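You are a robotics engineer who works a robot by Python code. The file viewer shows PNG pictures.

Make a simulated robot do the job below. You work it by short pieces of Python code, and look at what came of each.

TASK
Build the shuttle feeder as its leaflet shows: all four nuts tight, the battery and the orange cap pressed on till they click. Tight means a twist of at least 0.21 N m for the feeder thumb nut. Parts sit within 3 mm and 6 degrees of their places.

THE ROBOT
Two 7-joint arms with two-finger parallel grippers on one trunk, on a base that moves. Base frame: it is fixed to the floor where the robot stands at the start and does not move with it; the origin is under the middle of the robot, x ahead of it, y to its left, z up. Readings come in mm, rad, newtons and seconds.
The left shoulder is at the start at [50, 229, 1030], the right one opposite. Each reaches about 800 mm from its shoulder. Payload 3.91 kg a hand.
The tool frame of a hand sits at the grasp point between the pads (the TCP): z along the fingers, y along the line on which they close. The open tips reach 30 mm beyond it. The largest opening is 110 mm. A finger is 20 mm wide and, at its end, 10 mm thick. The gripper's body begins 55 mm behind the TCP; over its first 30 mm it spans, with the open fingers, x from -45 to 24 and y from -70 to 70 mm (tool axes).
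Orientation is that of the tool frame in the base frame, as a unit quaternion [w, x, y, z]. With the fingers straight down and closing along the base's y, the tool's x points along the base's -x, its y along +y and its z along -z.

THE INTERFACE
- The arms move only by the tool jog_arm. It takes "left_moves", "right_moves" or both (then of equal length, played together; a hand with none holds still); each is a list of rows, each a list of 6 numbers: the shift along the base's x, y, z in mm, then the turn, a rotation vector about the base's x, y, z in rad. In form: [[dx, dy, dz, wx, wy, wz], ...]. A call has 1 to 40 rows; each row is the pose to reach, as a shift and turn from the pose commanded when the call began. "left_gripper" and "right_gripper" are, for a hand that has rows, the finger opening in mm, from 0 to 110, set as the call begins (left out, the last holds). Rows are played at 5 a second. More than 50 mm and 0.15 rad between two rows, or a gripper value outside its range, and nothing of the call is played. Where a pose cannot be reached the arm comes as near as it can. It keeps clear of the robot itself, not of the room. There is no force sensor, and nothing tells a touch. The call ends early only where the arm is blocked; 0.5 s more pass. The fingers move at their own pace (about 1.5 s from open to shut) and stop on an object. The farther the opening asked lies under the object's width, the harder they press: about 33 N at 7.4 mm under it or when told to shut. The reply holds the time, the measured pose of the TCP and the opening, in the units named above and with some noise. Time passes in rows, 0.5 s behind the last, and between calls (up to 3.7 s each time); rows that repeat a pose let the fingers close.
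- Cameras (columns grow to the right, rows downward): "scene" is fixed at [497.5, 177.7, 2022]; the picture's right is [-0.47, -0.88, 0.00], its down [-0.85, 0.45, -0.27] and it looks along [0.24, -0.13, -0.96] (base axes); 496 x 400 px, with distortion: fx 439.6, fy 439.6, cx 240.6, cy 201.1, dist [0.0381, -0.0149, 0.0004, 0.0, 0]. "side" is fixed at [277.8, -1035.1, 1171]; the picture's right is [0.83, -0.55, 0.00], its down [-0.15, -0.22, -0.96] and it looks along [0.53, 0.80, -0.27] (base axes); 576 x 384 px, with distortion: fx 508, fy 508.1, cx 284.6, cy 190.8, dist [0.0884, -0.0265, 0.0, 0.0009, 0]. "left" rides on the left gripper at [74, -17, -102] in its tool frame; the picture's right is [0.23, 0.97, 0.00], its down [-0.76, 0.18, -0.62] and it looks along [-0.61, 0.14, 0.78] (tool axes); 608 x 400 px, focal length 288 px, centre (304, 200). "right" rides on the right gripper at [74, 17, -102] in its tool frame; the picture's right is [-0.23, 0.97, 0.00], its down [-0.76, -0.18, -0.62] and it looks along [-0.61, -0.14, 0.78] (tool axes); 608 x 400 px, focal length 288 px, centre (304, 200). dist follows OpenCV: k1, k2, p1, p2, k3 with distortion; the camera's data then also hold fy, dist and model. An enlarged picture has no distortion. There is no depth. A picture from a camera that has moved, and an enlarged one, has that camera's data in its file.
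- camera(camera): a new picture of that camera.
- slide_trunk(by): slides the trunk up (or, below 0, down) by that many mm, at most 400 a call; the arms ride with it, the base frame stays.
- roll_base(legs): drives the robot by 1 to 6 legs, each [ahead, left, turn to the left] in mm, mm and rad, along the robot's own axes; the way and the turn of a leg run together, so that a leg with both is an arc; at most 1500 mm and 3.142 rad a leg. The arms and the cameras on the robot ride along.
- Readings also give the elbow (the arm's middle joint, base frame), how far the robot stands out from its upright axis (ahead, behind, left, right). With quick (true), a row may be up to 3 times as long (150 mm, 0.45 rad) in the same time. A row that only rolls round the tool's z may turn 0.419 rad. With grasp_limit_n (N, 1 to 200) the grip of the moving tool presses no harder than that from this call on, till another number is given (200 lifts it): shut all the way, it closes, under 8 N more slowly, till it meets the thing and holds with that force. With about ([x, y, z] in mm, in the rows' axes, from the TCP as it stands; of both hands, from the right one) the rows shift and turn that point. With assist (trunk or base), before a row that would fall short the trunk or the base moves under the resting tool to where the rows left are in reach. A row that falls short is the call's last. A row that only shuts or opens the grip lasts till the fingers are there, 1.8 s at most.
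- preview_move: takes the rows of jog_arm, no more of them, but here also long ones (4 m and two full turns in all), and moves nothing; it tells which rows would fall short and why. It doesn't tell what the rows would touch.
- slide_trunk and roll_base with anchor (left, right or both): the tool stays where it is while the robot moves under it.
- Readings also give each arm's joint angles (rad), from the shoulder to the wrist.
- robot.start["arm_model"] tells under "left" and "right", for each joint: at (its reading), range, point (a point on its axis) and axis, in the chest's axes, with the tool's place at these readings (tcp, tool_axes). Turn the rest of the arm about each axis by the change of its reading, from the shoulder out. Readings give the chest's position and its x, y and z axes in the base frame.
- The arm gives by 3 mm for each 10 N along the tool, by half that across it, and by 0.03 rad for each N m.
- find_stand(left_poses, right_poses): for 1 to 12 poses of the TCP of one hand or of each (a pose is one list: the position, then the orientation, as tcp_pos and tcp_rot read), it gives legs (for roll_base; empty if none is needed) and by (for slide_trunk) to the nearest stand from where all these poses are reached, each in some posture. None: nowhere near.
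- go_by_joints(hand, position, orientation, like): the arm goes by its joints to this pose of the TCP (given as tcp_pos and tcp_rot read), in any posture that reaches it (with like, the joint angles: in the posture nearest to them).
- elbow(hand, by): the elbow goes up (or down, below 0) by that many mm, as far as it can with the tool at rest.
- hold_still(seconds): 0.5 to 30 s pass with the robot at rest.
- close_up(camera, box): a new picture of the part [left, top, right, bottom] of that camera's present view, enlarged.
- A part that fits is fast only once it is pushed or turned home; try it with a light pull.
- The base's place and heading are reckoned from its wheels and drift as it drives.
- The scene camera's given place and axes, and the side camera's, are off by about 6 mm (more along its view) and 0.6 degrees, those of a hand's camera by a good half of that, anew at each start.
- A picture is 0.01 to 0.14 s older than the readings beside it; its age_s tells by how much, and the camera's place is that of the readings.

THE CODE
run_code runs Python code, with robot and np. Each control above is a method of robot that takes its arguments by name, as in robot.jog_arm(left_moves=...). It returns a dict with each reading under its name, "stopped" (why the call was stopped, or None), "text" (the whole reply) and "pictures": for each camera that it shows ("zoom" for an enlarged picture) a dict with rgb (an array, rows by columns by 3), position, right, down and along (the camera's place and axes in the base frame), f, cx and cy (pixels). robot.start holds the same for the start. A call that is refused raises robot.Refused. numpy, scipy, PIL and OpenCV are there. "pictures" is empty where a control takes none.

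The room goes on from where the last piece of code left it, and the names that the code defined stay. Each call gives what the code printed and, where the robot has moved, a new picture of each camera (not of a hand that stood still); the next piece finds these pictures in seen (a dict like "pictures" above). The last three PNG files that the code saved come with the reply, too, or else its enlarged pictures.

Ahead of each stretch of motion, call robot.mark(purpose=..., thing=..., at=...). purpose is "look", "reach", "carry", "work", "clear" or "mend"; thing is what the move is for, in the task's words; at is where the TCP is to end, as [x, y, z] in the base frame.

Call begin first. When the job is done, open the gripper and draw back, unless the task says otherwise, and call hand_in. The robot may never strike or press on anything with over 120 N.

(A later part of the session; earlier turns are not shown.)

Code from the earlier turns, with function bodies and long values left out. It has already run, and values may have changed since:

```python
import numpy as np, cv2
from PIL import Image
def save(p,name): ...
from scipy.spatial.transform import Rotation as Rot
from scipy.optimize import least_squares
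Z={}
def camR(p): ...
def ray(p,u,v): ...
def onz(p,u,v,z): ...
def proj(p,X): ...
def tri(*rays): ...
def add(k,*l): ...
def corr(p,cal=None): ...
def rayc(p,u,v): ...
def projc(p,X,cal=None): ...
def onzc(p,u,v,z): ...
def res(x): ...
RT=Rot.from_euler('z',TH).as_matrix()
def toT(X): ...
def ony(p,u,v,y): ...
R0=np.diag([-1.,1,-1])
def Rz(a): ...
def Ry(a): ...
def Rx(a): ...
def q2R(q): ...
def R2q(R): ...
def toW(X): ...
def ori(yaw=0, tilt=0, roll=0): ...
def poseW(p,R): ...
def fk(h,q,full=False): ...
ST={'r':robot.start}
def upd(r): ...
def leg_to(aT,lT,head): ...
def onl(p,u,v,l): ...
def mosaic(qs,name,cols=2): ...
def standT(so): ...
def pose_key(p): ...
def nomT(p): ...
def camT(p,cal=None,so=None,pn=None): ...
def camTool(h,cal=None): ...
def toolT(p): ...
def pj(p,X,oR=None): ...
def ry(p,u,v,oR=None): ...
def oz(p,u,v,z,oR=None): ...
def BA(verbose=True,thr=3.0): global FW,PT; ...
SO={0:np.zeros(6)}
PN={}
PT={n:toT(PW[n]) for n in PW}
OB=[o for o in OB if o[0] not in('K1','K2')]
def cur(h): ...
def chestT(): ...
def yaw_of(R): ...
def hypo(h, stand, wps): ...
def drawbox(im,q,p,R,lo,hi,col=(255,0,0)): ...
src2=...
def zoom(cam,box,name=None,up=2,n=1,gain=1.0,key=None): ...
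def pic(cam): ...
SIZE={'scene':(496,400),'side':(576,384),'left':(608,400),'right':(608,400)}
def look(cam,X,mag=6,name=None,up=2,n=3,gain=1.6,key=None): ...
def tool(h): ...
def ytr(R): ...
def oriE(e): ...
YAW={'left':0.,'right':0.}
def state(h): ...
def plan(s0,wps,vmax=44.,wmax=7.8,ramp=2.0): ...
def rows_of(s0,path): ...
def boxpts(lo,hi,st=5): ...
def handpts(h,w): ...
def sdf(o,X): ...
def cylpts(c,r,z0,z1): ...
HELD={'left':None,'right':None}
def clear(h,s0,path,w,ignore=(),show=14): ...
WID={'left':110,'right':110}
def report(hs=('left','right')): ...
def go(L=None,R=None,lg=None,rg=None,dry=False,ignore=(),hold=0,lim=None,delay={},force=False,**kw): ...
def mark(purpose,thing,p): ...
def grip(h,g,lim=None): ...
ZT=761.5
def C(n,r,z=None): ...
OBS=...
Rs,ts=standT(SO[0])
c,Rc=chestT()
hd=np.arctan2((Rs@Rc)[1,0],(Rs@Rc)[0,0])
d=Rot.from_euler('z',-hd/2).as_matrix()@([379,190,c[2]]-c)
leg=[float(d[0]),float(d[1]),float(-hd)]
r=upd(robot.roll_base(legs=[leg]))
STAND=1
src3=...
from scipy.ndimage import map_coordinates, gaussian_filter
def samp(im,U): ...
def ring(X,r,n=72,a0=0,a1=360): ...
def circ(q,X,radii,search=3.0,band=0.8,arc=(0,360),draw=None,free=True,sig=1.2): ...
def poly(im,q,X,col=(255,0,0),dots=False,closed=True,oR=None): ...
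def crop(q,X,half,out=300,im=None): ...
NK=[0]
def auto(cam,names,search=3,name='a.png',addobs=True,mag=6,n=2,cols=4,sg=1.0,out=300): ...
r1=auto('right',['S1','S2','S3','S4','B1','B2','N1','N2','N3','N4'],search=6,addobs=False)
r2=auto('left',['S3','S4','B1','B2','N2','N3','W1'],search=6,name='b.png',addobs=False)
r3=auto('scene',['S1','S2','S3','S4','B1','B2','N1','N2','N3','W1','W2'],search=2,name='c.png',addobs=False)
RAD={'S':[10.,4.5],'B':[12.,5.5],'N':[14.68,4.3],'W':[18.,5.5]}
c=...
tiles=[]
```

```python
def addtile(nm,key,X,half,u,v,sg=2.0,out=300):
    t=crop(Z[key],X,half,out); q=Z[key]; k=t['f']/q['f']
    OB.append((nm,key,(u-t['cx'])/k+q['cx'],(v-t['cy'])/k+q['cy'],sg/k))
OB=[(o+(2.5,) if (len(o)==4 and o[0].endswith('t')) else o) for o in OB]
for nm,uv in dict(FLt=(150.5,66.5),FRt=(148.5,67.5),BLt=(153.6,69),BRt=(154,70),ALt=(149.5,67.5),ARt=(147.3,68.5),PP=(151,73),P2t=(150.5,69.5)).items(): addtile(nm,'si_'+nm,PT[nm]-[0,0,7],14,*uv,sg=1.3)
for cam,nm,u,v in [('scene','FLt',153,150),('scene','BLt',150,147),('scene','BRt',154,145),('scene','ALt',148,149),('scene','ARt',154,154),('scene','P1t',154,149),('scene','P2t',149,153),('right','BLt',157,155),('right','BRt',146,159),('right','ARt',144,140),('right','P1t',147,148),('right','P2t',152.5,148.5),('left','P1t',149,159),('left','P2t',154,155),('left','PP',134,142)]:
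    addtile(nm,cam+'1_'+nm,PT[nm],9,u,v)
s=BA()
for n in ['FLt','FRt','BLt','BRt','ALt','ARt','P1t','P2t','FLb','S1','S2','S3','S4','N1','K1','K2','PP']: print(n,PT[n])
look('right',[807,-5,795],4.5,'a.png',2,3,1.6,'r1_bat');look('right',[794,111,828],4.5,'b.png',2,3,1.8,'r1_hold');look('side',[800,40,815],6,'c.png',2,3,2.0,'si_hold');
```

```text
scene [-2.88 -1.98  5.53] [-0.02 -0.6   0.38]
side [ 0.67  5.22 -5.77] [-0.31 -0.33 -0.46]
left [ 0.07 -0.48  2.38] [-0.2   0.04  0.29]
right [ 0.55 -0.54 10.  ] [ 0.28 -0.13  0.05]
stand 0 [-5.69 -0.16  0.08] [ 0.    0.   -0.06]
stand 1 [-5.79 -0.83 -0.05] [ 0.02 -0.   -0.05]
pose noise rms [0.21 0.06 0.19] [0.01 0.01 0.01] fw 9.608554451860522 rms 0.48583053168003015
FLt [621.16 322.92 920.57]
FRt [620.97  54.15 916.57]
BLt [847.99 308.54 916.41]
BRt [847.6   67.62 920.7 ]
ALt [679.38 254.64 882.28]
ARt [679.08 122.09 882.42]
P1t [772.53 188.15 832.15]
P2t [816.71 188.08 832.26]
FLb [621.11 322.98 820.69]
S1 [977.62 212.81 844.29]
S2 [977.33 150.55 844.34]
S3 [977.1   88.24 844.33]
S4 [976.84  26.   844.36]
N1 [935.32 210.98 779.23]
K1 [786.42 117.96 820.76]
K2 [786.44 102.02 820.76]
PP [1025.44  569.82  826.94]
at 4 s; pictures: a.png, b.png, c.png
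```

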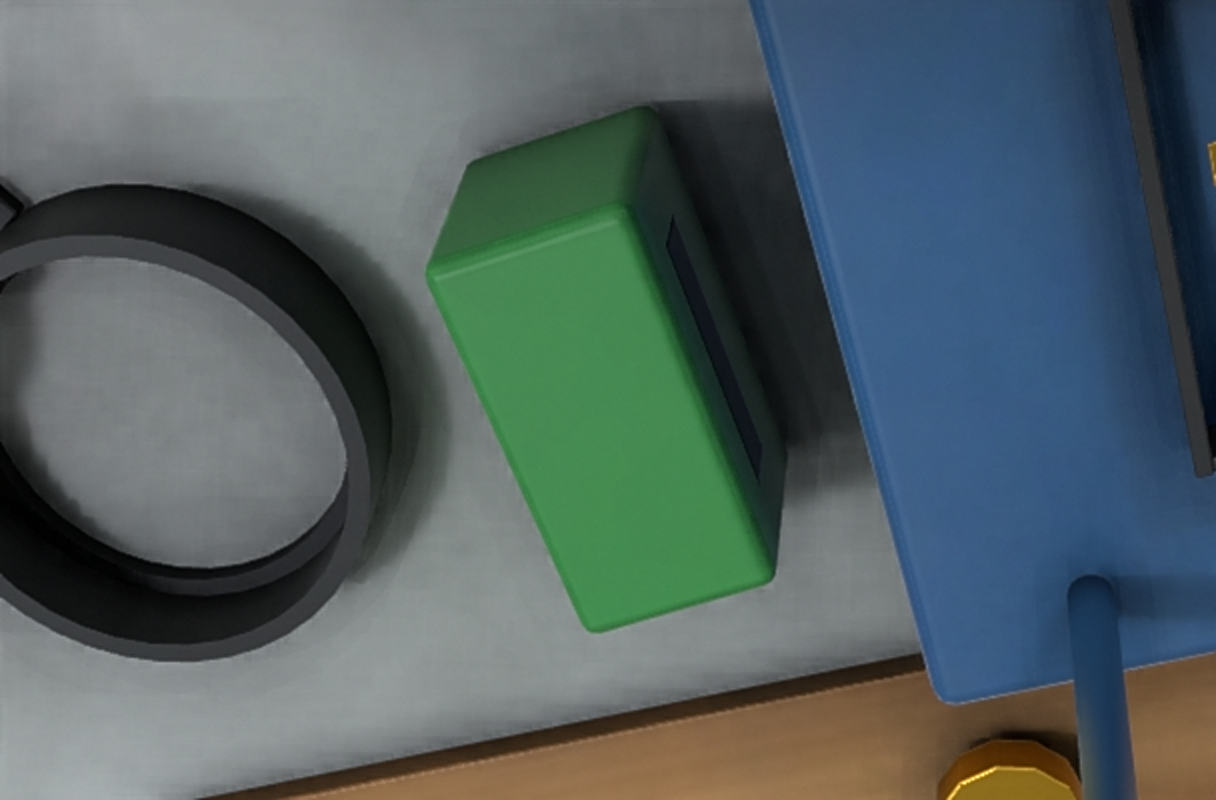

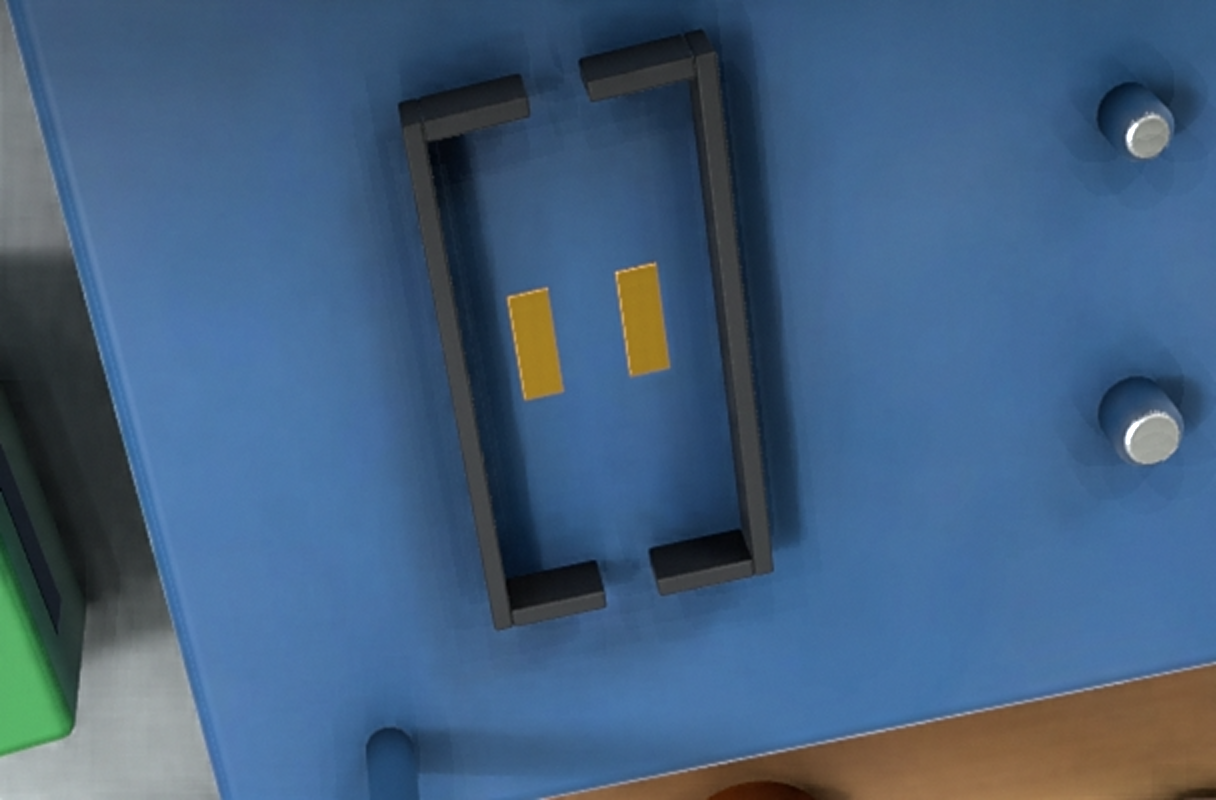

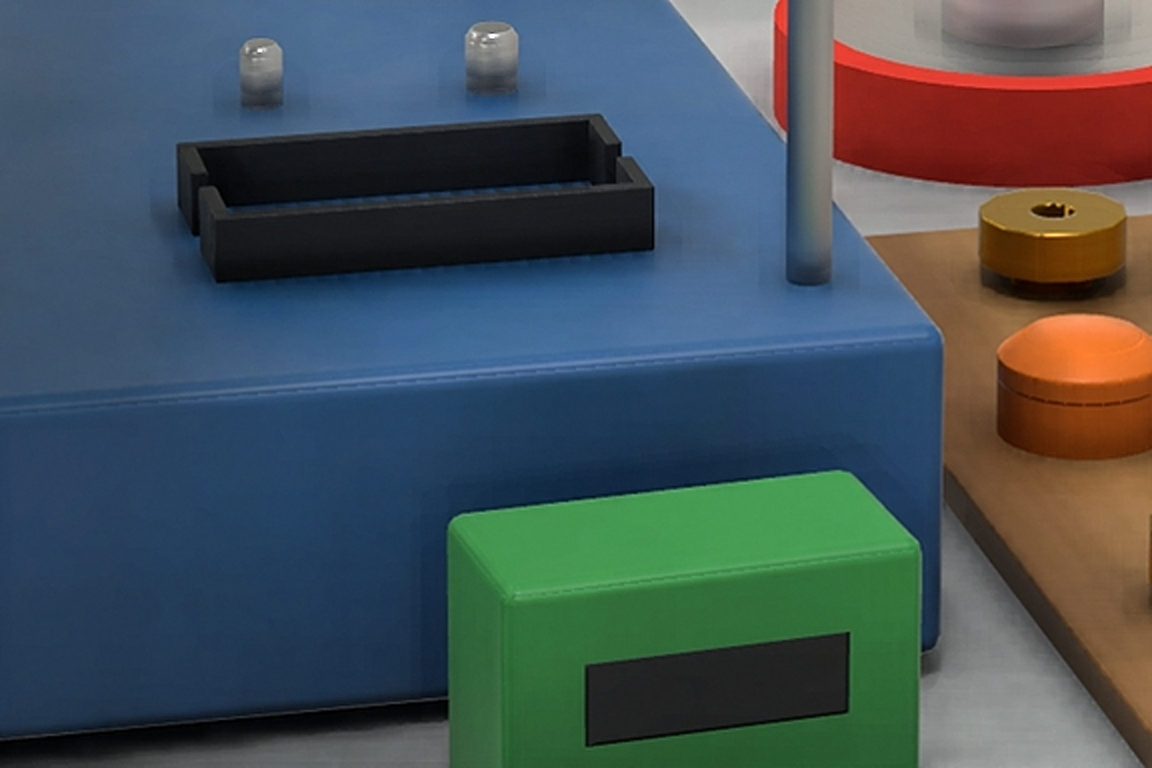

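```python
A=Z['r1_hold'];B=Z['si_hold']
H=[tri(ry(A,*a),ry(B,*b)) for a,b in [((403,126),(217,213)),((717,52),(178,143)),((773,572),(601,114)),((496,629),(654,186))]]
for x in H: print(x)
zh=np.mean([x[0][2] for x in H])
I=np.array([oz(A,*uv,zh) for uv in [(427,143),(693,79),(750,560),(510,608)]]);print(I,I.mean(0))
O=np.array([oz(A,*uv,zh) for uv in [(403,126),(717,52),(773,572),(496,629)]]);print(O,O.mean(0))
A=Z['r1_bat']
H=[tri(ry(A,*a),ry(B,*b)) for a,b in [((426,270),(512,598)),((628,201),(447,516)),((776,577),(845,469)),((590,635),(921,543))]]
for x in H: print(x)
Bc=np.array([x[0] for x in H]);print(Bc.mean(0)); d=Bc[2]+Bc[3]-Bc[0]-Bc[1];print(np.linalg.norm(d)/2,np.degrees(np.arctan2(d[1],d[0])));d=Bc[1]+Bc[2]-Bc[0]-Bc[3];print(np.linalg.norm(d)/2,np.degrees(np.arctan2(d[1],d[0])))
def onaxis(p,u,v,xy):
    o,d=ry(p,u,v); t=np.dot(np.array(xy[:2])-o[:2],d[:2])/np.dot(d[:2],d[:2]); return o+d*t
print('holder foot',onaxis(B,218,281,O[0]),'battery foot',onaxis(Z['si_car'],398,562,Bc[0]),onaxis(Z['si_rack'],140,621,Bc[0]))
print('board corner',onaxis(Z['si_rack'],597,722,PT['RkFR']),onaxis(Z['si_rack'],597,741,PT['RkFR']))
print('spacer foot',onaxis(Z['si_rack'],693,492,PT['S4']+[-2,-9.8,0]))
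```

```text
(array([747.91,  88.42, 832.89]), [0.35554294475661546, 0.35554294475653864])
(array([748.14, 131.62, 831.96]), [0.0657722496668764, 0.0657722496666614])
(array([825.25, 131.26, 831.89]), [0.03510095615732289, 0.03510095615744395])
(array([824.99,  88.31, 831.99]), [0.15273010839068968, 0.1527301083910418])
[[750.72  91.24 832.18]
 [750.73 128.02 832.18]
 [822.3  128.01 832.18]
 [821.75  91.02 832.18]] [786.37 109.57 832.18]
[[747.75  88.44 832.18]
 [748.01 131.6  832.18]
 [825.06 131.22 832.18]
 [824.73  88.32 832.18]] [786.39 109.9  832.18]
(array([775.76, -24.95, 804.43]), [0.21619496020657847, 0.21619496020655604])
(array([772.27,   9.73, 805.21]), [0.25671076119992714, 0.2567107611999861])
(array([840.23,  14.89, 805.35]), [0.19131729883642898, 0.19131729883644535])
(array([843.69, -19.59, 805.3 ]), [0.17503323059707307, 0.17503323059737946])
[807.99  -4.98 805.07]
68.15206395020932 4.422796719645868
34.75767422218828 95.74284421438689
holder foot [748.19  88.37 820.69] battery foot [775.94 -24.98 757.73] [775.4  -24.87 757.62]
board corner [ 885.7  -132.85  762.79] [ 885.89 -132.92  756.85]
spacer foot [973.69  16.68 764.76]
at 4 s; pictures: none, as the robot has not moved
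```

```python
def refresh():
    for n in list(OBS):
        k=n+'t' if n+'t' in PT else n
        if k in PT and OBS[n][0]=='c' and n not in MOVED and n[0]!='W': OBS[n]=('c',PT[k][0],PT[k][1],OBS[n][3],PT[k][2])
MOVED=set();refresh()
OBS['table']=('b',915,150,350,1500,757,0);OBS['base']=('b',734.3,188.3,129,149,820.6,0);OBS['board']=('b',945,57,60,190,764,0)
OBS['battery']=('b',808,-5,35,18,805,4.7);OBS['holder']=('b',786.4,109.9,38.7,21.6,832.2,0)
mark('reach','battery',[808,-5,813])
r=go(R=[([808,-5,950],4.7,dict(r=70)),([808,-5,850],4.7,dict(r=0)),([808,-5,813],4.7,dict(v=18))],rg=49)
look('right',[808,-5,805],1.6,'a.png',2,2,1.6,'r2_bat');
```

```text
right 11 rows; near: {'finger/base': (4.1, np.float64(10.2)), 'finger/battery': (6.5, np.float64(9.5)), 'finger/CR1': (13.0, np.float64(11.0))}
right at [806.91  -4.83 812.07   4.83   0.11  -0.19] w 49.3 q [ 1.62  0.85 -1.72  1.93 -1.58  1.46 -2.15] elbow [ 651.15 -255.96 1039.4 ]
t 6.6 stopped None chest [ 383.35  192.64 1029.7 ]
at 7 s; pictures: scene, right, side, a.png
```

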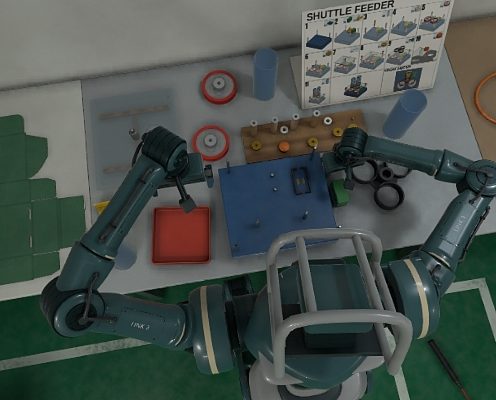

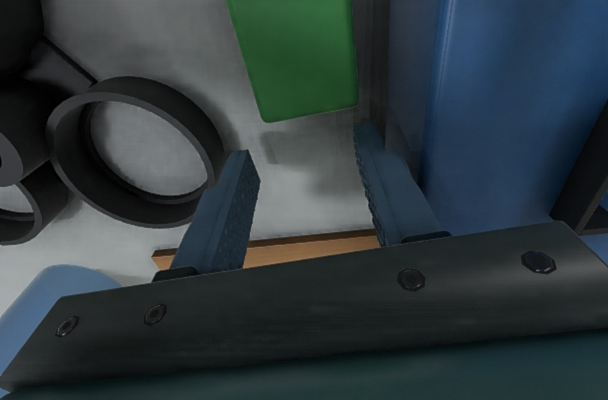

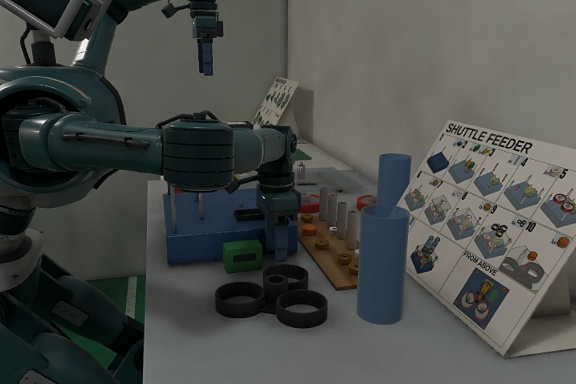

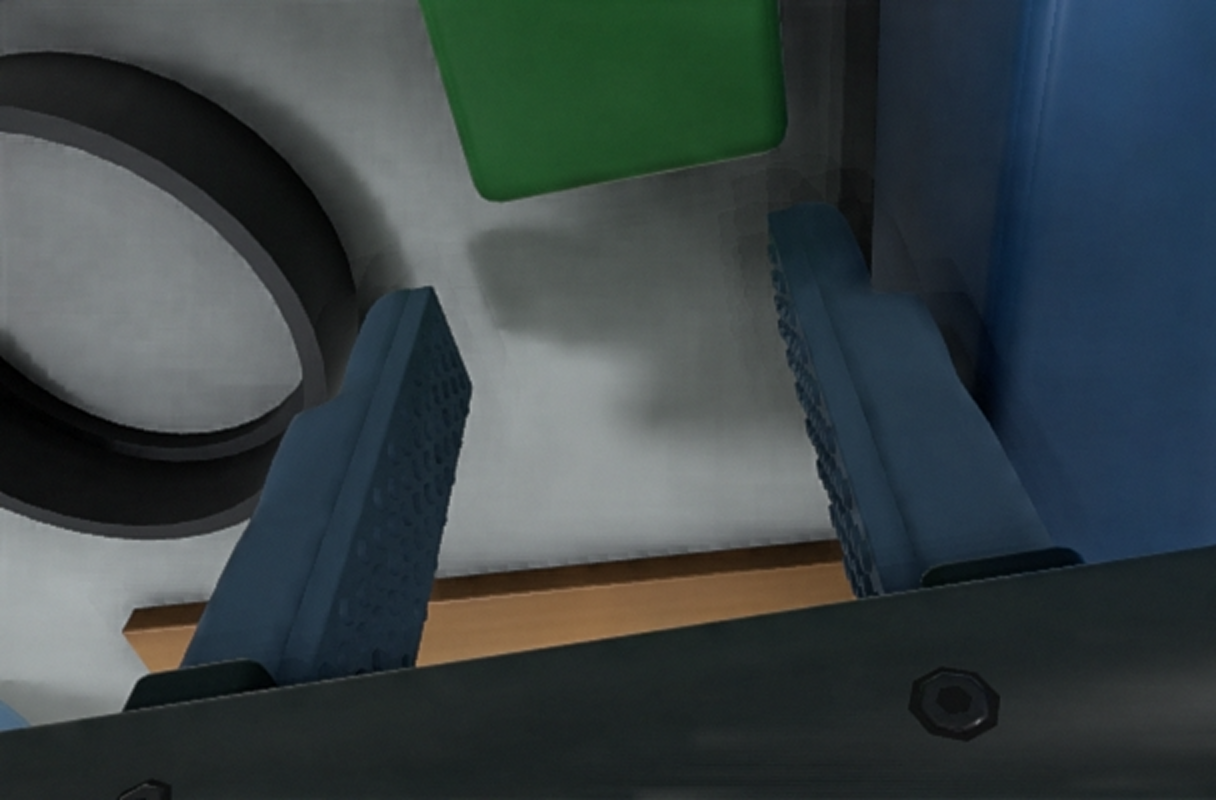

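```python
zoom('right',[150,0,450,197],'a.png',2,2,2.0,'r2_bat')
look('side',[745,-5,790],5,'b.png',2,3,2.0,'si_bat2')
look('scene',[760,0,790],4,'c.png',2,3,1.8,'sc_bat2')
for k in ['a','b','c']:
    q=Z[{'a':'r2_bat','b':'si_bat2','c':'sc_bat2'}[k]]; im=q['rgb'].copy()
    drawbox(im,q,np.array([808,-5,757.]),Rz(4.7),(-35,-18,0),(35,18,48))
    for n in ['CR1','CR2','CR3']: poly(im,q,ring(PT[n],38.5,24),dots=True)
    for n in ['cFR','cBR','BRt','FRt','ARt']: poly(im,q,[PT[n]],dots=True)
    Image.fromarray(im).save(k+'.png')
```

```text
at 7 s; pictures: a.png, b.png, c.png
```

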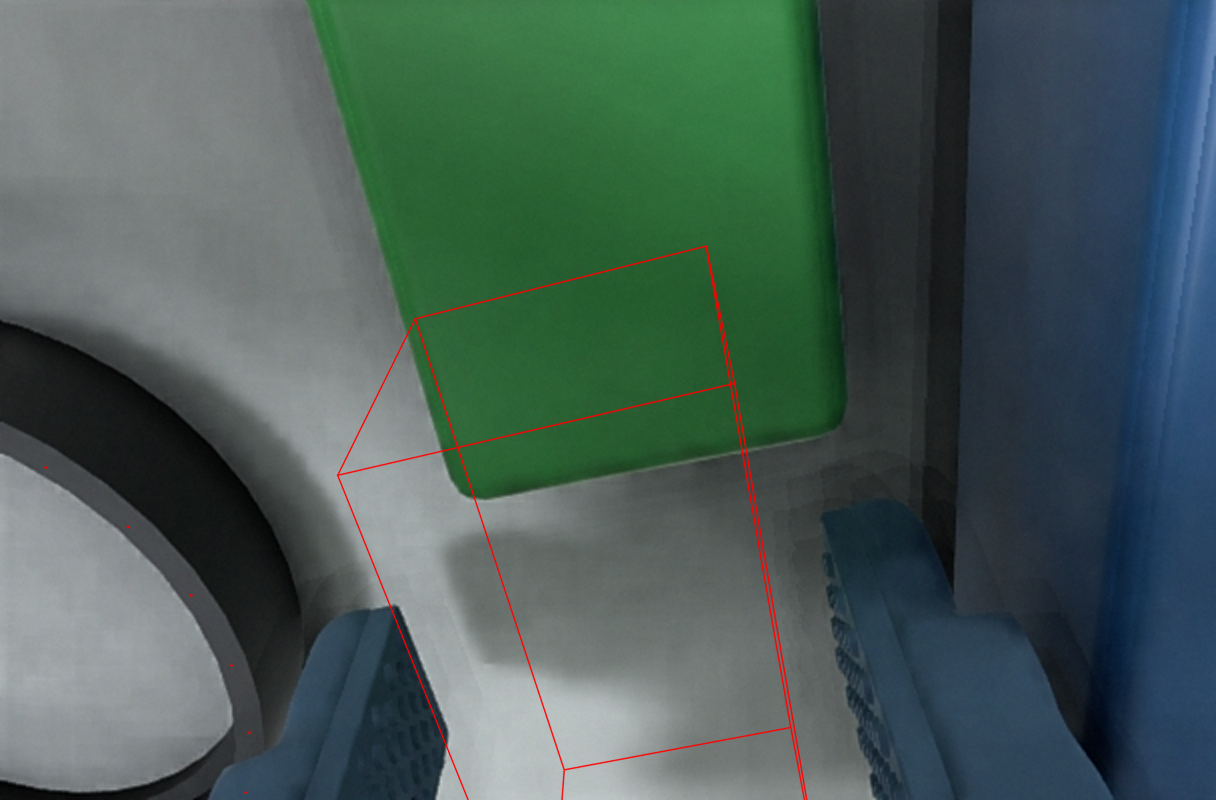

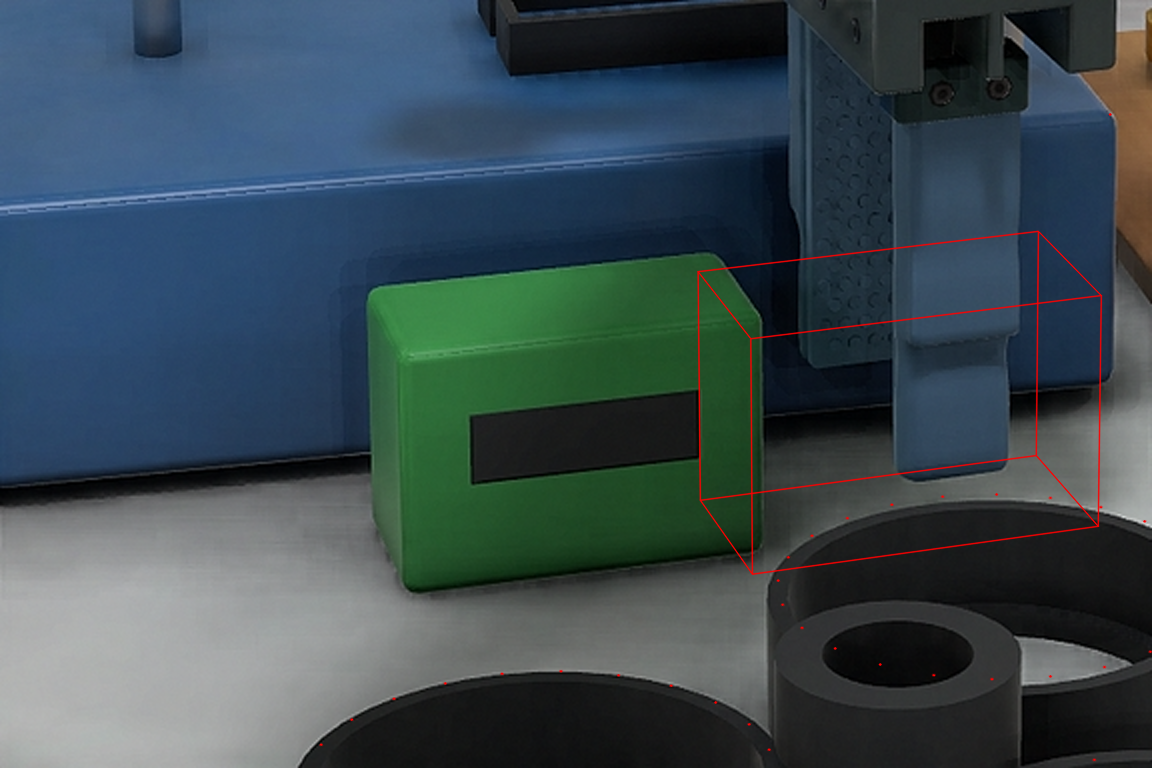

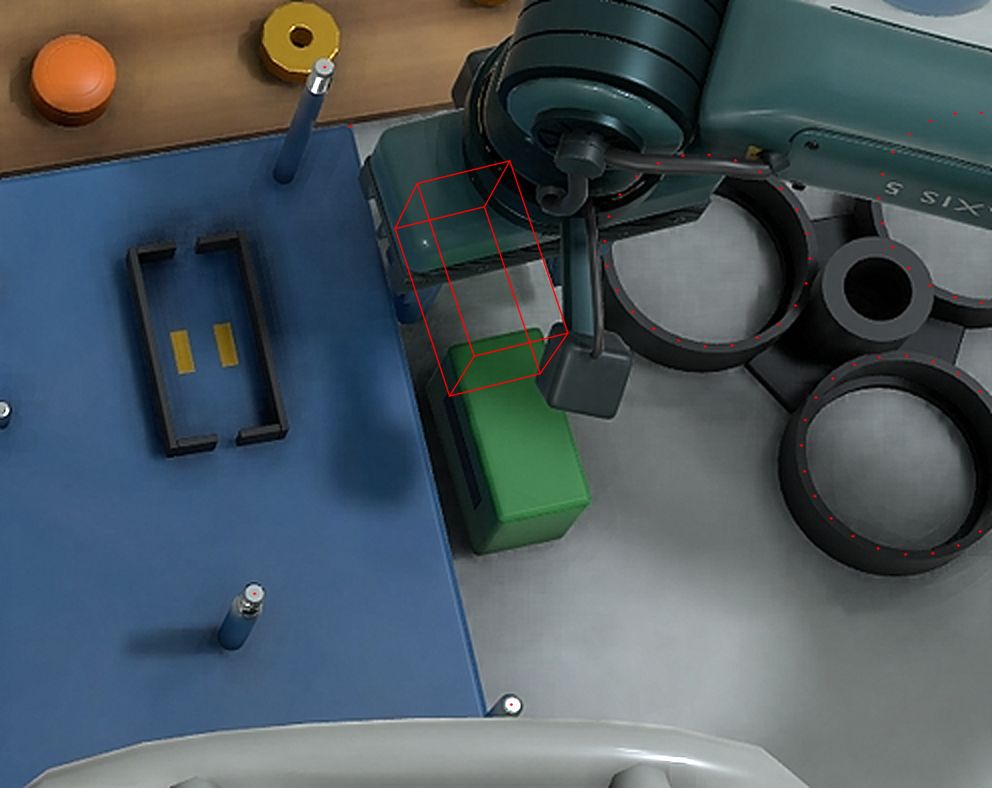

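```python
A=Z['sc_bat2'];B=Z['si_bat2'];Rr=Z['r2_bat']
H=[tri(ry(A,*a),ry(B,*b)) for a,b in [((591,497),(407,355)),((499,521),(367,290)),((448,347),(717,251)),((540,327),(763,312))]]
for x in H: print(x)
Bc=np.array([x[0] for x in H]);print(Bc.mean(0)); d=Bc[2]+Bc[3]-Bc[0]-Bc[1];print(np.linalg.norm(d)/2,np.degrees(np.arctan2(d[1],d[0])));d=Bc[1]+Bc[2]-Bc[0]-Bc[3];print(np.linalg.norm(d)/2,np.degrees(np.arctan2(d[1],d[0])))
for uv in [(462,503),(848,428),(307,0),(818,0)]: print(oz(Rr,*uv,804))
```

```text
(array([711.29, -19.64, 805.35]), [0.40890366049616284, 0.40890366049624244])
(array([708.32,  15.09, 805.06]), [0.22116013342295893, 0.22116013342285115])
(array([776.82,  18.61, 805.35]), [0.38468645566648685, 0.38468645566652643])
(array([778.6 , -16.21, 805.97]), [0.46764477930919157, 0.467644779309235])
[743.76  -0.54 805.43]
67.99195071865948 2.9313589250323697
34.85973427732327 93.90744053034223
[779.23 -15.57 804.  ]
[777.36  19.68 804.  ]
[740.47 -17.71 804.  ]
[745.84  18.47 804.  ]
at 7 s; pictures: none, as the robot has not moved
```

```python
OBS['battery']=('b',743.6,0.2,35,18,805,2.6)
mark('mend','battery',[743.6,0,816])
WID['right']=45
r=go(R=[([793,1.2,816],2.6,dict(r=6,v=10)),([743.6,-0.4,816],2.6,dict(v=20))],rg=45)
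look('right',[743,0,805],1.6,'a.png',2,2,1.6,'r3_bat');
```

```text
right 5 rows; near: {'finger/base': (0.5, np.float64(2.0)), 'finger/battery': (3.1, np.float64(2.2))}
right at [744.55  -1.61 817.01   2.36  -0.06   0.29] w 45.1 q [ 1.62  0.94 -1.71  2.17 -1.6   1.47 -1.95] elbow [ 632.5  -275.94 1038.7 ]
t 8.1 stopped None chest [ 383.45  192.67 1029.7 ]
at 8 s; pictures: scene, right, side, a.png
```

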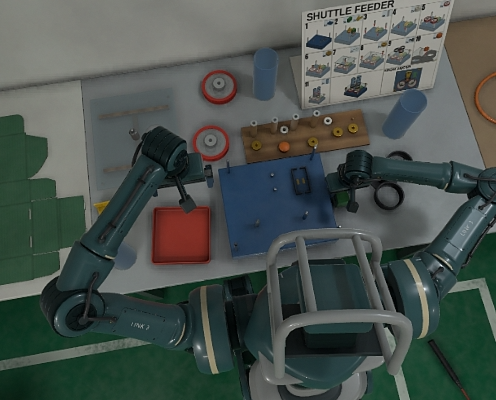

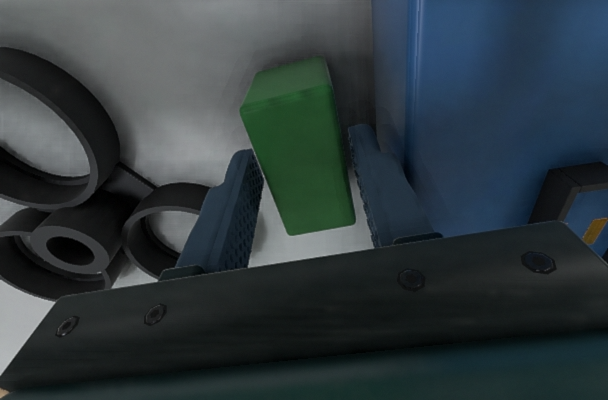

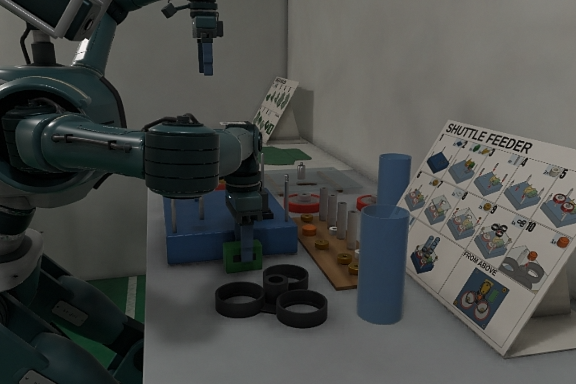

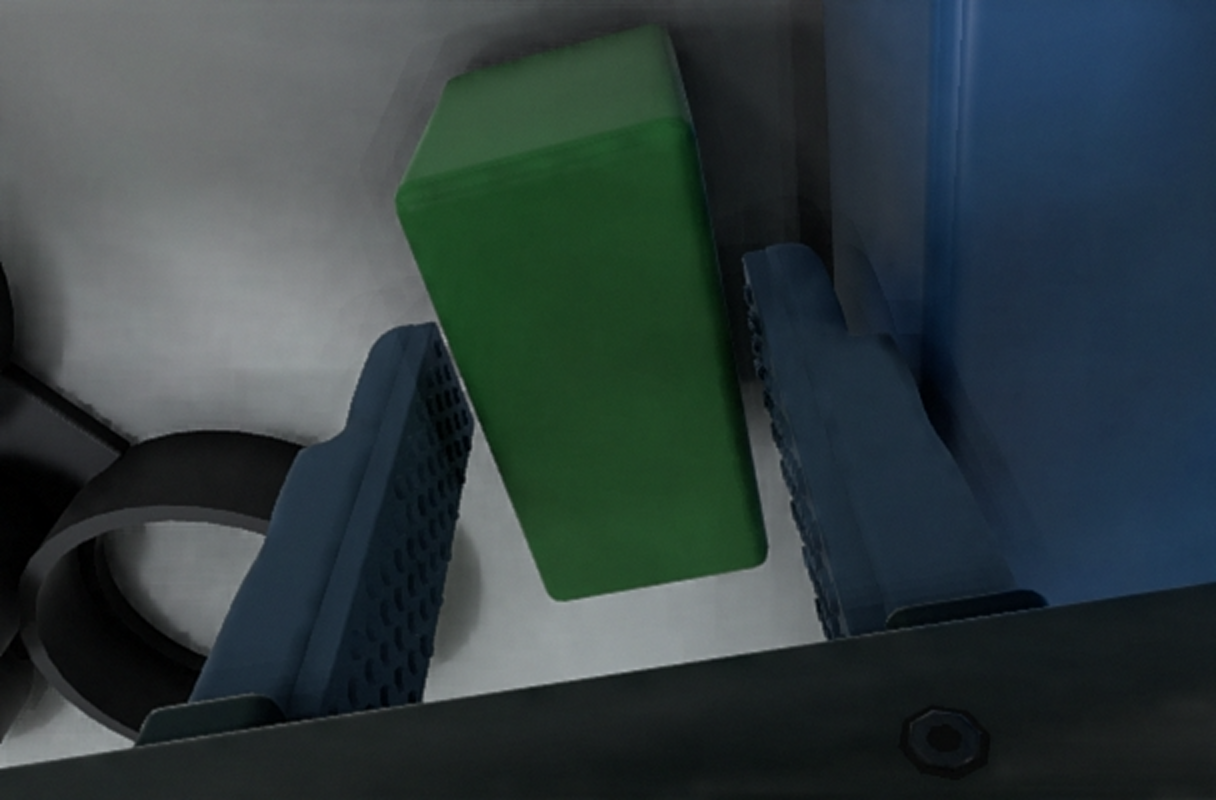

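```python
CMD={'right':np.array([744.5,-0.8,816.5,2.47,-0.1,0.17]),'left':None}
LOG=[]
src4='''
def go(L=None,R=None,lg=None,rg=None,dry=False,ignore=(),hold=0,lim=None,delay={},force=False,**kw):
    args={};paths={};s0={}
    for h,w,g in (('left',L,lg),('right',R,rg)):
        if w is None: continue
        if CMD[h] is None: CMD[h]=state(h)
        s0[h]=CMD[h].copy(); paths[h]=w if isinstance(w,np.ndarray) else plan(s0[h],w,**kw)
        if delay.get(h): paths[h]=np.vstack([[s0[h]]*delay[h],paths[h]])
    n=max(len(p) for p in paths.values())+hold; ok=True
    for h,g in (('left',lg),('right',rg)):
        if h not in paths: continue
        p=paths[h]; c=clear(h,s0[h],p,max(WID[h],g or 0) if (g is None or len(p)<9) else g,ignore)
        print(h,len(p),'rows; near:',{k:(v[0],float(v[1])) for k,v in c.items()})
        if any(v[0]<0.5 for v in c.values()): ok=False
        paths[h]=np.vstack([p]+[p[-1:]]*(n-len(p))); args[h+'_moves']=rows_of(s0[h],paths[h])
    assert n<=40,n
    pv=robot.preview_move(**args)['text']
    if 'every row is in reach' not in pv or 'fall short' in pv: print('PREVIEW',pv); ok=False
    if dry: return paths
    if not(ok or force): raise RuntimeError('not played')
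    for h,g in (('left',lg),('right',rg)):
        if h in paths and g is not None: args[h+'_gripper']=float(g); WID[h]=g
    if lim is not None: args['grasp_limit_n']=lim
    r=upd(robot.jog_arm(**args))
    for h in paths: YAW[h]=paths[h][-1][3]; CMD[h]=paths[h][-1].copy()
    if r['stopped']: print('STOPPED',r['text'])
    report(list(paths)); return r
def report(hs=('left','right')):
    r=ST['r']
    for h in hs:
        s=state(h); e=None if CMD[h] is None else s-CMD[h]; LOG.append((h,r['time'],None if CMD[h] is None else CMD[h].copy(),s,r))
        Rs,ts=standT(SO[STAND]); e2=None if CMD[h] is None else Rs@toT(r[h+'_tcp_pos'])+ts-CMD[h][:3]
        print(h,'at',s,'err',e,'tcp err',e2,'w',r[h+'_width'],'q',np.array(r[h+'_joint angles']),'elbow',toT(r[h+'_elbow']).round())
    print('t',r['time'],'stopped',r['stopped'],'chest',toT(r['chest position']))
def totool(s,X): return (np.asarray(X,float)-s[:3])@oriE(s[3:])
def fromtool(s,X): return np.asarray(X,float)@oriE(s[3:]).T+s[:3]
'''
exec(src4)
mark('carry','battery',[786.4,109.9,896])
grip('right',0)
HELD['right']=boxpts((-35,-18,12),(35,18,59.5),6); del OBS['battery']
r=go(R=[([744.5,-3,908],2.4,dict(r=22,v=35)),([787,110,908],0,dict(r=14)),([787,110,897],0,dict(v=12))],ignore=['table'])
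look('right',[786,110,860],2,'a.png',2,3,1.8,'r4_bat');look('side',[786,110,850],6,'b.png',2,3,2.0,'si_bat4');
```

```text
width 35.5 t 8.6 None
right 8 rows; near: {'finger/base': (6.9, 0.0), 'held/holder': (5.3, 8.0)}
right at [786.82 109.85 896.84   0.35   0.06  -0.17] err [-0.18 -0.15 -0.16  0.35  0.06 -0.17] tcp err [-0.52  0.42 -0.09] w 35.5 q [ 1.76  0.53 -1.6   1.87 -1.4   1.59 -1.8 ] elbow [ 707. -178. 1082.]
t 10.6 stopped None chest [ 382.8   190.86 1028.9 ]
at 11 s; pictures: scene, right, side, a.png, b.png
```

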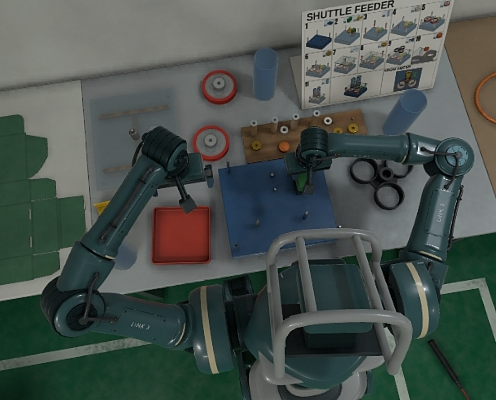

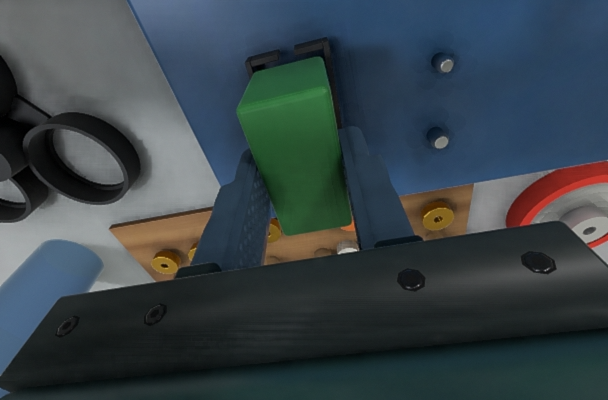

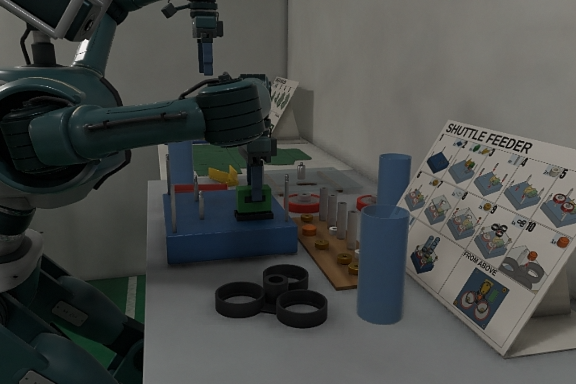

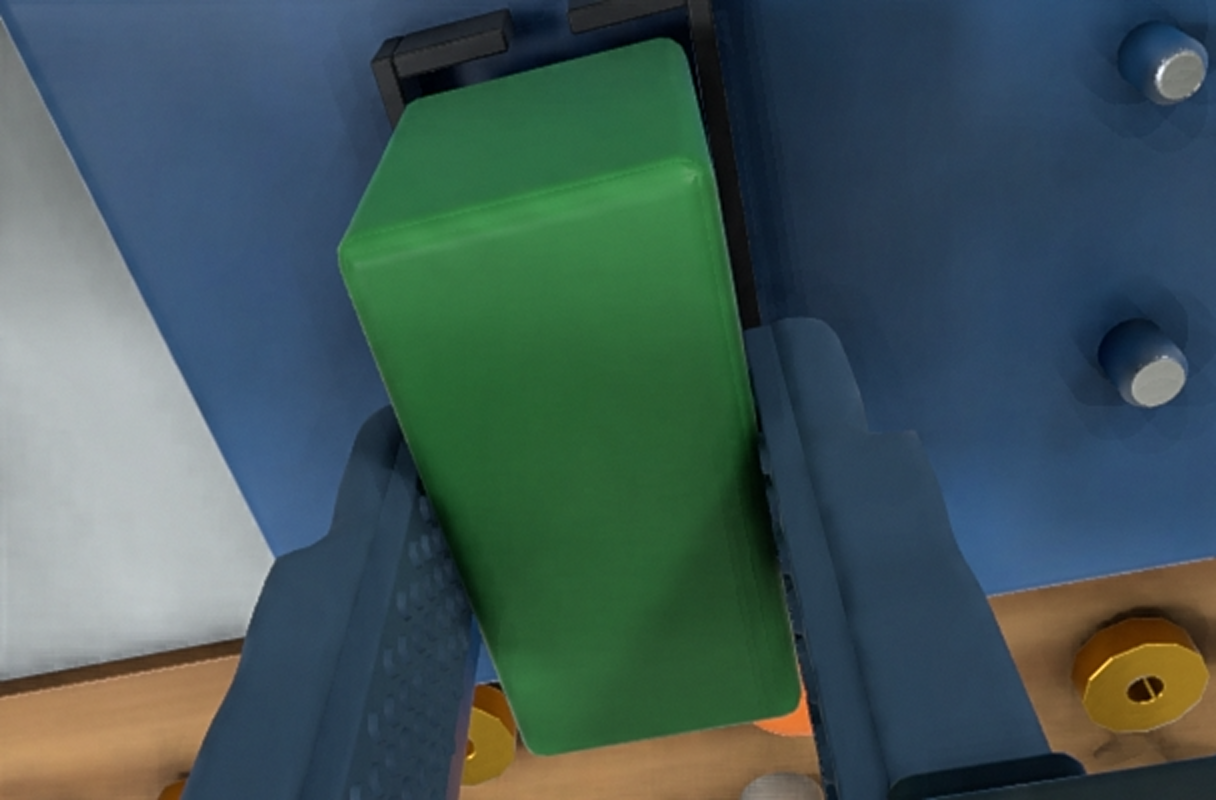

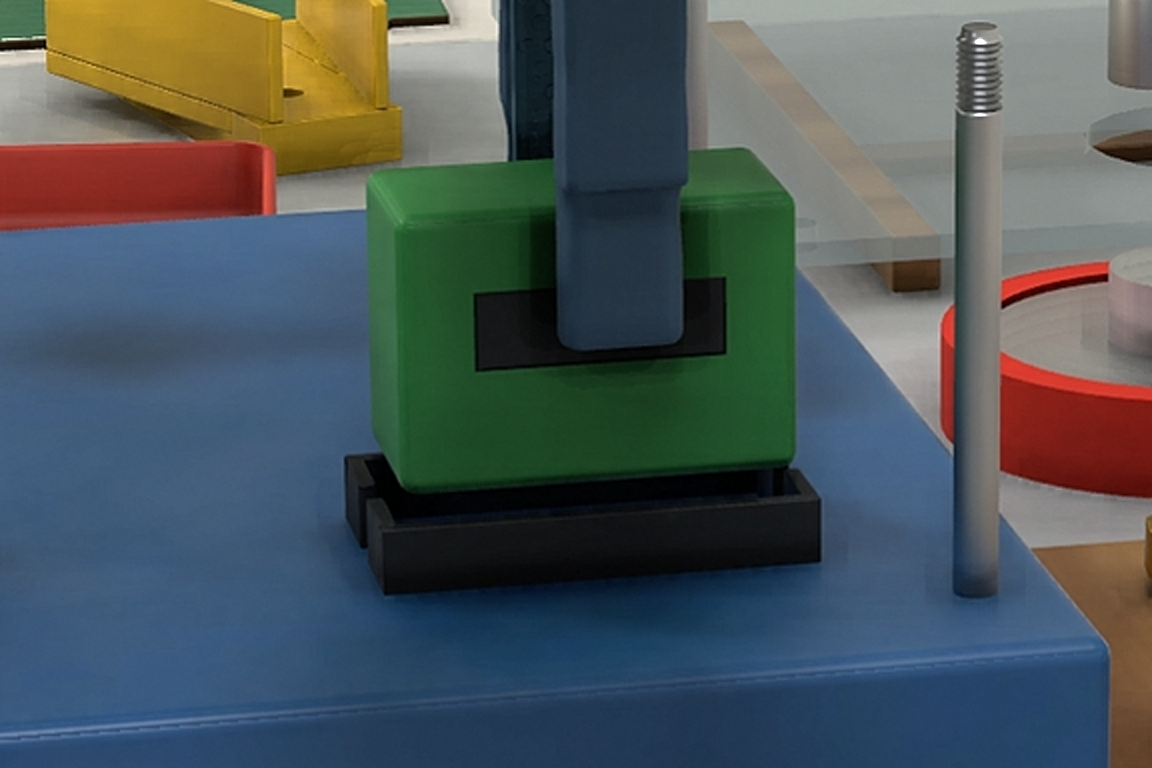

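```python
src5='''
from scipy.spatial import ConvexHull
def sphere(n=300):
    i=np.arange(n)+0.5; z=1-2*i/n; a=i*2.399963; return np.stack([np.sqrt(1-z*z)*np.cos(a),np.sqrt(1-z*z)*np.sin(a),z],1)
def rbox(hx,hy,z0,z1,r):
    C=np.array([[x,y,z] for x in (-hx+r,hx-r) for y in (-hy+r,hy-r) for z in (z0+r,z1-r)]); return (C[:,None]+r*sphere()[None]).reshape(-1,3)
def cyl(r,z0,z1,n=120,ch=0):
    L=[ring([0,0,z0+ch],r,n),ring([0,0,z1-ch],r,n)]
    if ch: L+=[ring([0,0,z0],r-ch,n),ring([0,0,z1],r-ch,n)]
    return np.vstack(L)
def place(x,M): return M@(Rx(x[5])@Ry(x[4])@Rz(x[3])).T+x[:3]
def silfit(qs,model,x0,sig,masks=None,bands=(1.5,0.8,0.5),step=6,thr=1.0,blur=1.2):
    """fit a convex body's outline; x = pos, yaw, lean about l, lean about a, extras; masks: per picture f(U)->keep"""
    x=np.array(x0,float); x0=x.copy(); sig=np.array(sig,float); fr=sig>0
    ims=[gaussian_filter(q['rgb'].astype(np.float32),(blur,blur,0)) for q in qs]; oRs=[camT(q) for q in qs]
    body=(lambda x: place(x,model(x[6:]))) if callable(model) else (lambda x: place(x,model))
    for band in bands:
        D=[]
        for k,(q,im,oR) in enumerate(zip(qs,ims,oRs)):
            U=pj(q,body(x),oR); hv=ConvexHull(U).vertices; P=U[hv]; px=np.linalg.norm(x[:3]-oR[0])/q['f']
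            seg=np.roll(P,-1,0)-P; ln=np.linalg.norm(seg,axis=1); cum=np.r_[0,np.cumsum(ln)]; s=np.arange(0,cum[-1],step); j=np.searchsorted(cum,s,'right')-1
            S=P[j]+seg[j]*((s-cum[j])/ln[j])[:,None]; N=np.stack([seg[j,1],-seg[j,0]],1)/ln[j][:,None]; H,W=im.shape[:2]
            keep=(S[:,0]>5)&(S[:,0]<W-5)&(S[:,1]>5)&(S[:,1]<H-5)
            if masks and masks[k] is not None: keep&=masks[k](S,N)
            S=S[keep];N=N[keep]; b=max(band/px,4); t=np.arange(-b,b+1e-6,0.4); Tn=np.stack([-N[:,1],N[:,0]],1)
            v=sum(samp(im,S[:,None]+N[:,None]*t[None,:,None]+Tn[:,None]*o) for o in (-1.5,0,1.5))/3; g=np.linalg.norm(np.gradient(v,axis=1),axis=-1)/0.4; i=g.argmax(1); E=[];Nn=[];Wt=[]
            for m in range(len(S)):
                if i[m] in (0,len(t)-1) or g[m,i[m]]<thr: continue
                w=np.maximum(g[m]-0.6*g[m,i[m]],0); lo=hi=i[m]
                while lo>0 and w[lo-1]>0: lo-=1
                while hi<len(t)-1 and w[hi+1]>0: hi+=1
                E.append(S[m]+N[m]*(w[lo:hi+1]*t[lo:hi+1]).sum()/w[lo:hi+1].sum()); Nn.append(N[m]); Wt.append(min(1,g[m,i[m]]/(3*thr)))
            D.append((np.array(E).reshape(-1,2),np.array(Nn).reshape(-1,2),np.array(Wt),px))
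        def parts(y):
            xx=x.copy(); xx[fr]=y; B=body(xx); return xx,[(( E*N).sum(1)-(N@pj(q,B,oR).T).max(1))*px for (E,N,Wt,px),q,oR in zip(D,qs,oRs)]
        def f(y):
            xx,rs=parts(y); return np.concatenate([r*d[2] for r,d in zip(rs,D)]+[(xx-x0)[fr]/sig[fr]*0.1])
        s=least_squares(f,x[fr],loss='cauchy',f_scale=band/6,x_scale=1.0,diff_step=None); x,rs=parts(s.x)
    outs=[]
    for q,oR,(E,N,Wt,px),r in zip(qs,oRs,D,rs):
        im=q['rgb'].copy()
        for e,rr in zip(E,r): cv2.circle(im,(int(e[0]*16),int(e[1]*16)),20,(0,255,255) if abs(rr)<0.2 else (255,0,0),-1,cv2.LINE_AA,4)
        outs.append(im)
    return x,[(len(r),round(float(np.median(np.abs(r))),3)) for r in rs],outs
def locate(q,obs,sp=0.6,sr=0.0012):
    """correct this hand picture's pose from known points; obs: (picture, X, uv)"""
    k=pose_key(q)
    def f(n): return np.concatenate([(pj(p,X,camT(p,pn=n))-uv)*np.linalg.norm(X-camT(p)[0])/p['f']/0.08 for p,X,uv in obs]+[n[:3]/sp,n[3:]/sr])
    s=least_squares(f,np.zeros(6),loss='soft_l1',x_scale=[1,1,1,.002,.002,.002]); PN[k]=s.x; print('pose fix',s.x[:3],np.degrees(s.x[3:]),'res',np.round(s.fun[:-6]*0.08,2))
def vstate(h):
    return state(h)
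'''
exec(src5)
add('HcFR',('r1_hold',403,126),('si_hold',217,213),('r4_bat',372.5,62),('si_bat4',383,530));add('HcBR',('r1_hold',496,629),('si_hold',654,186),('si_bat4',821,497));add('HcFL',('r1_hold',717,52),('si_hold',178,143),('si_bat4',345,457));add('HcBL',('r1_hold',773,572),('si_hold',601,114))
add('P1t',('r4_bat',1181,76));add('P2t',('r4_bat',1158,383))
r1=auto('right',['N1','N3','N4','W1'],search=2,name='c.png',sg=2.5)
s=BA();print(state('right'))
M=rbox(35,18,0,48,3)
x,e,ims=silfit([Z['r4_bat'],Z['si_bat4']],lambda p:rbox(p[0],p[1],0,p[2],p[3]),[786,110,837,0,0,0,35,18,48,2.5],[3,3,3,3,2,2,1,1,1,1],masks=[lambda S,N:S[:,1]<420+(S[:,0]>520)*(S[:,1]>690)*400,lambda S,N:(S[:,0]<490)|(S[:,0]>700)|(S[:,1]>400)])
print(x,e);Image.fromarray(ims[0]).save('a.png');Image.fromarray(ims[1]).save('b.png')
print(np.mean([PT['Hc'+k] for k in ['FR','FL','BR','BL']],0),PT['K1'],PT['K2'])
```

```text
right N1 z29 d [-0.85  0.54] r [14.73  4.32] e 0.049
right N3 z30 d [-0.12  0.3 ] r [14.92  4.53] e 0.217
right N4 z31 d [-0.27  0.05] r [14.72  4.32] e 0.040
right W1 z32 d [-0.61  1.55] r [18.11  5.59] e 0.018
scene [-2.54 -2.41  6.45] [-0.07 -0.61  0.35]
side [ 0.33  4.85 -4.27] [-0.31 -0.36 -0.44]
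left [ 0.07 -0.31  2.36] [-0.14  0.03  0.3 ]
right [ 0.63 -0.41 10.05] [ 0.33 -0.16  0.05]
stand 0 [-5.97 -0.18  0.1 ] [ 0.   -0.   -0.03]
stand 1 [-5.88 -0.82 -0.08] [ 0.02 -0.01 -0.04]
pose noise rms [0.28 0.09 0.16] [0.01 0.01 0.03] fw 9.6054511173723 rms 0.5109621697266244
[787.08 109.79 896.75   0.31   0.06  -0.17]
[785.92 109.09 836.73   0.13  -0.01  -0.69  34.9   18.02  50.07   2.81] [(219, 0.047), (203, 0.026)]
[785.75 110.03 832.46] [785.58 118.1  821.26] [785.6  102.19 821.26]
at 11 s; pictures: c.png, a.png, b.png
```

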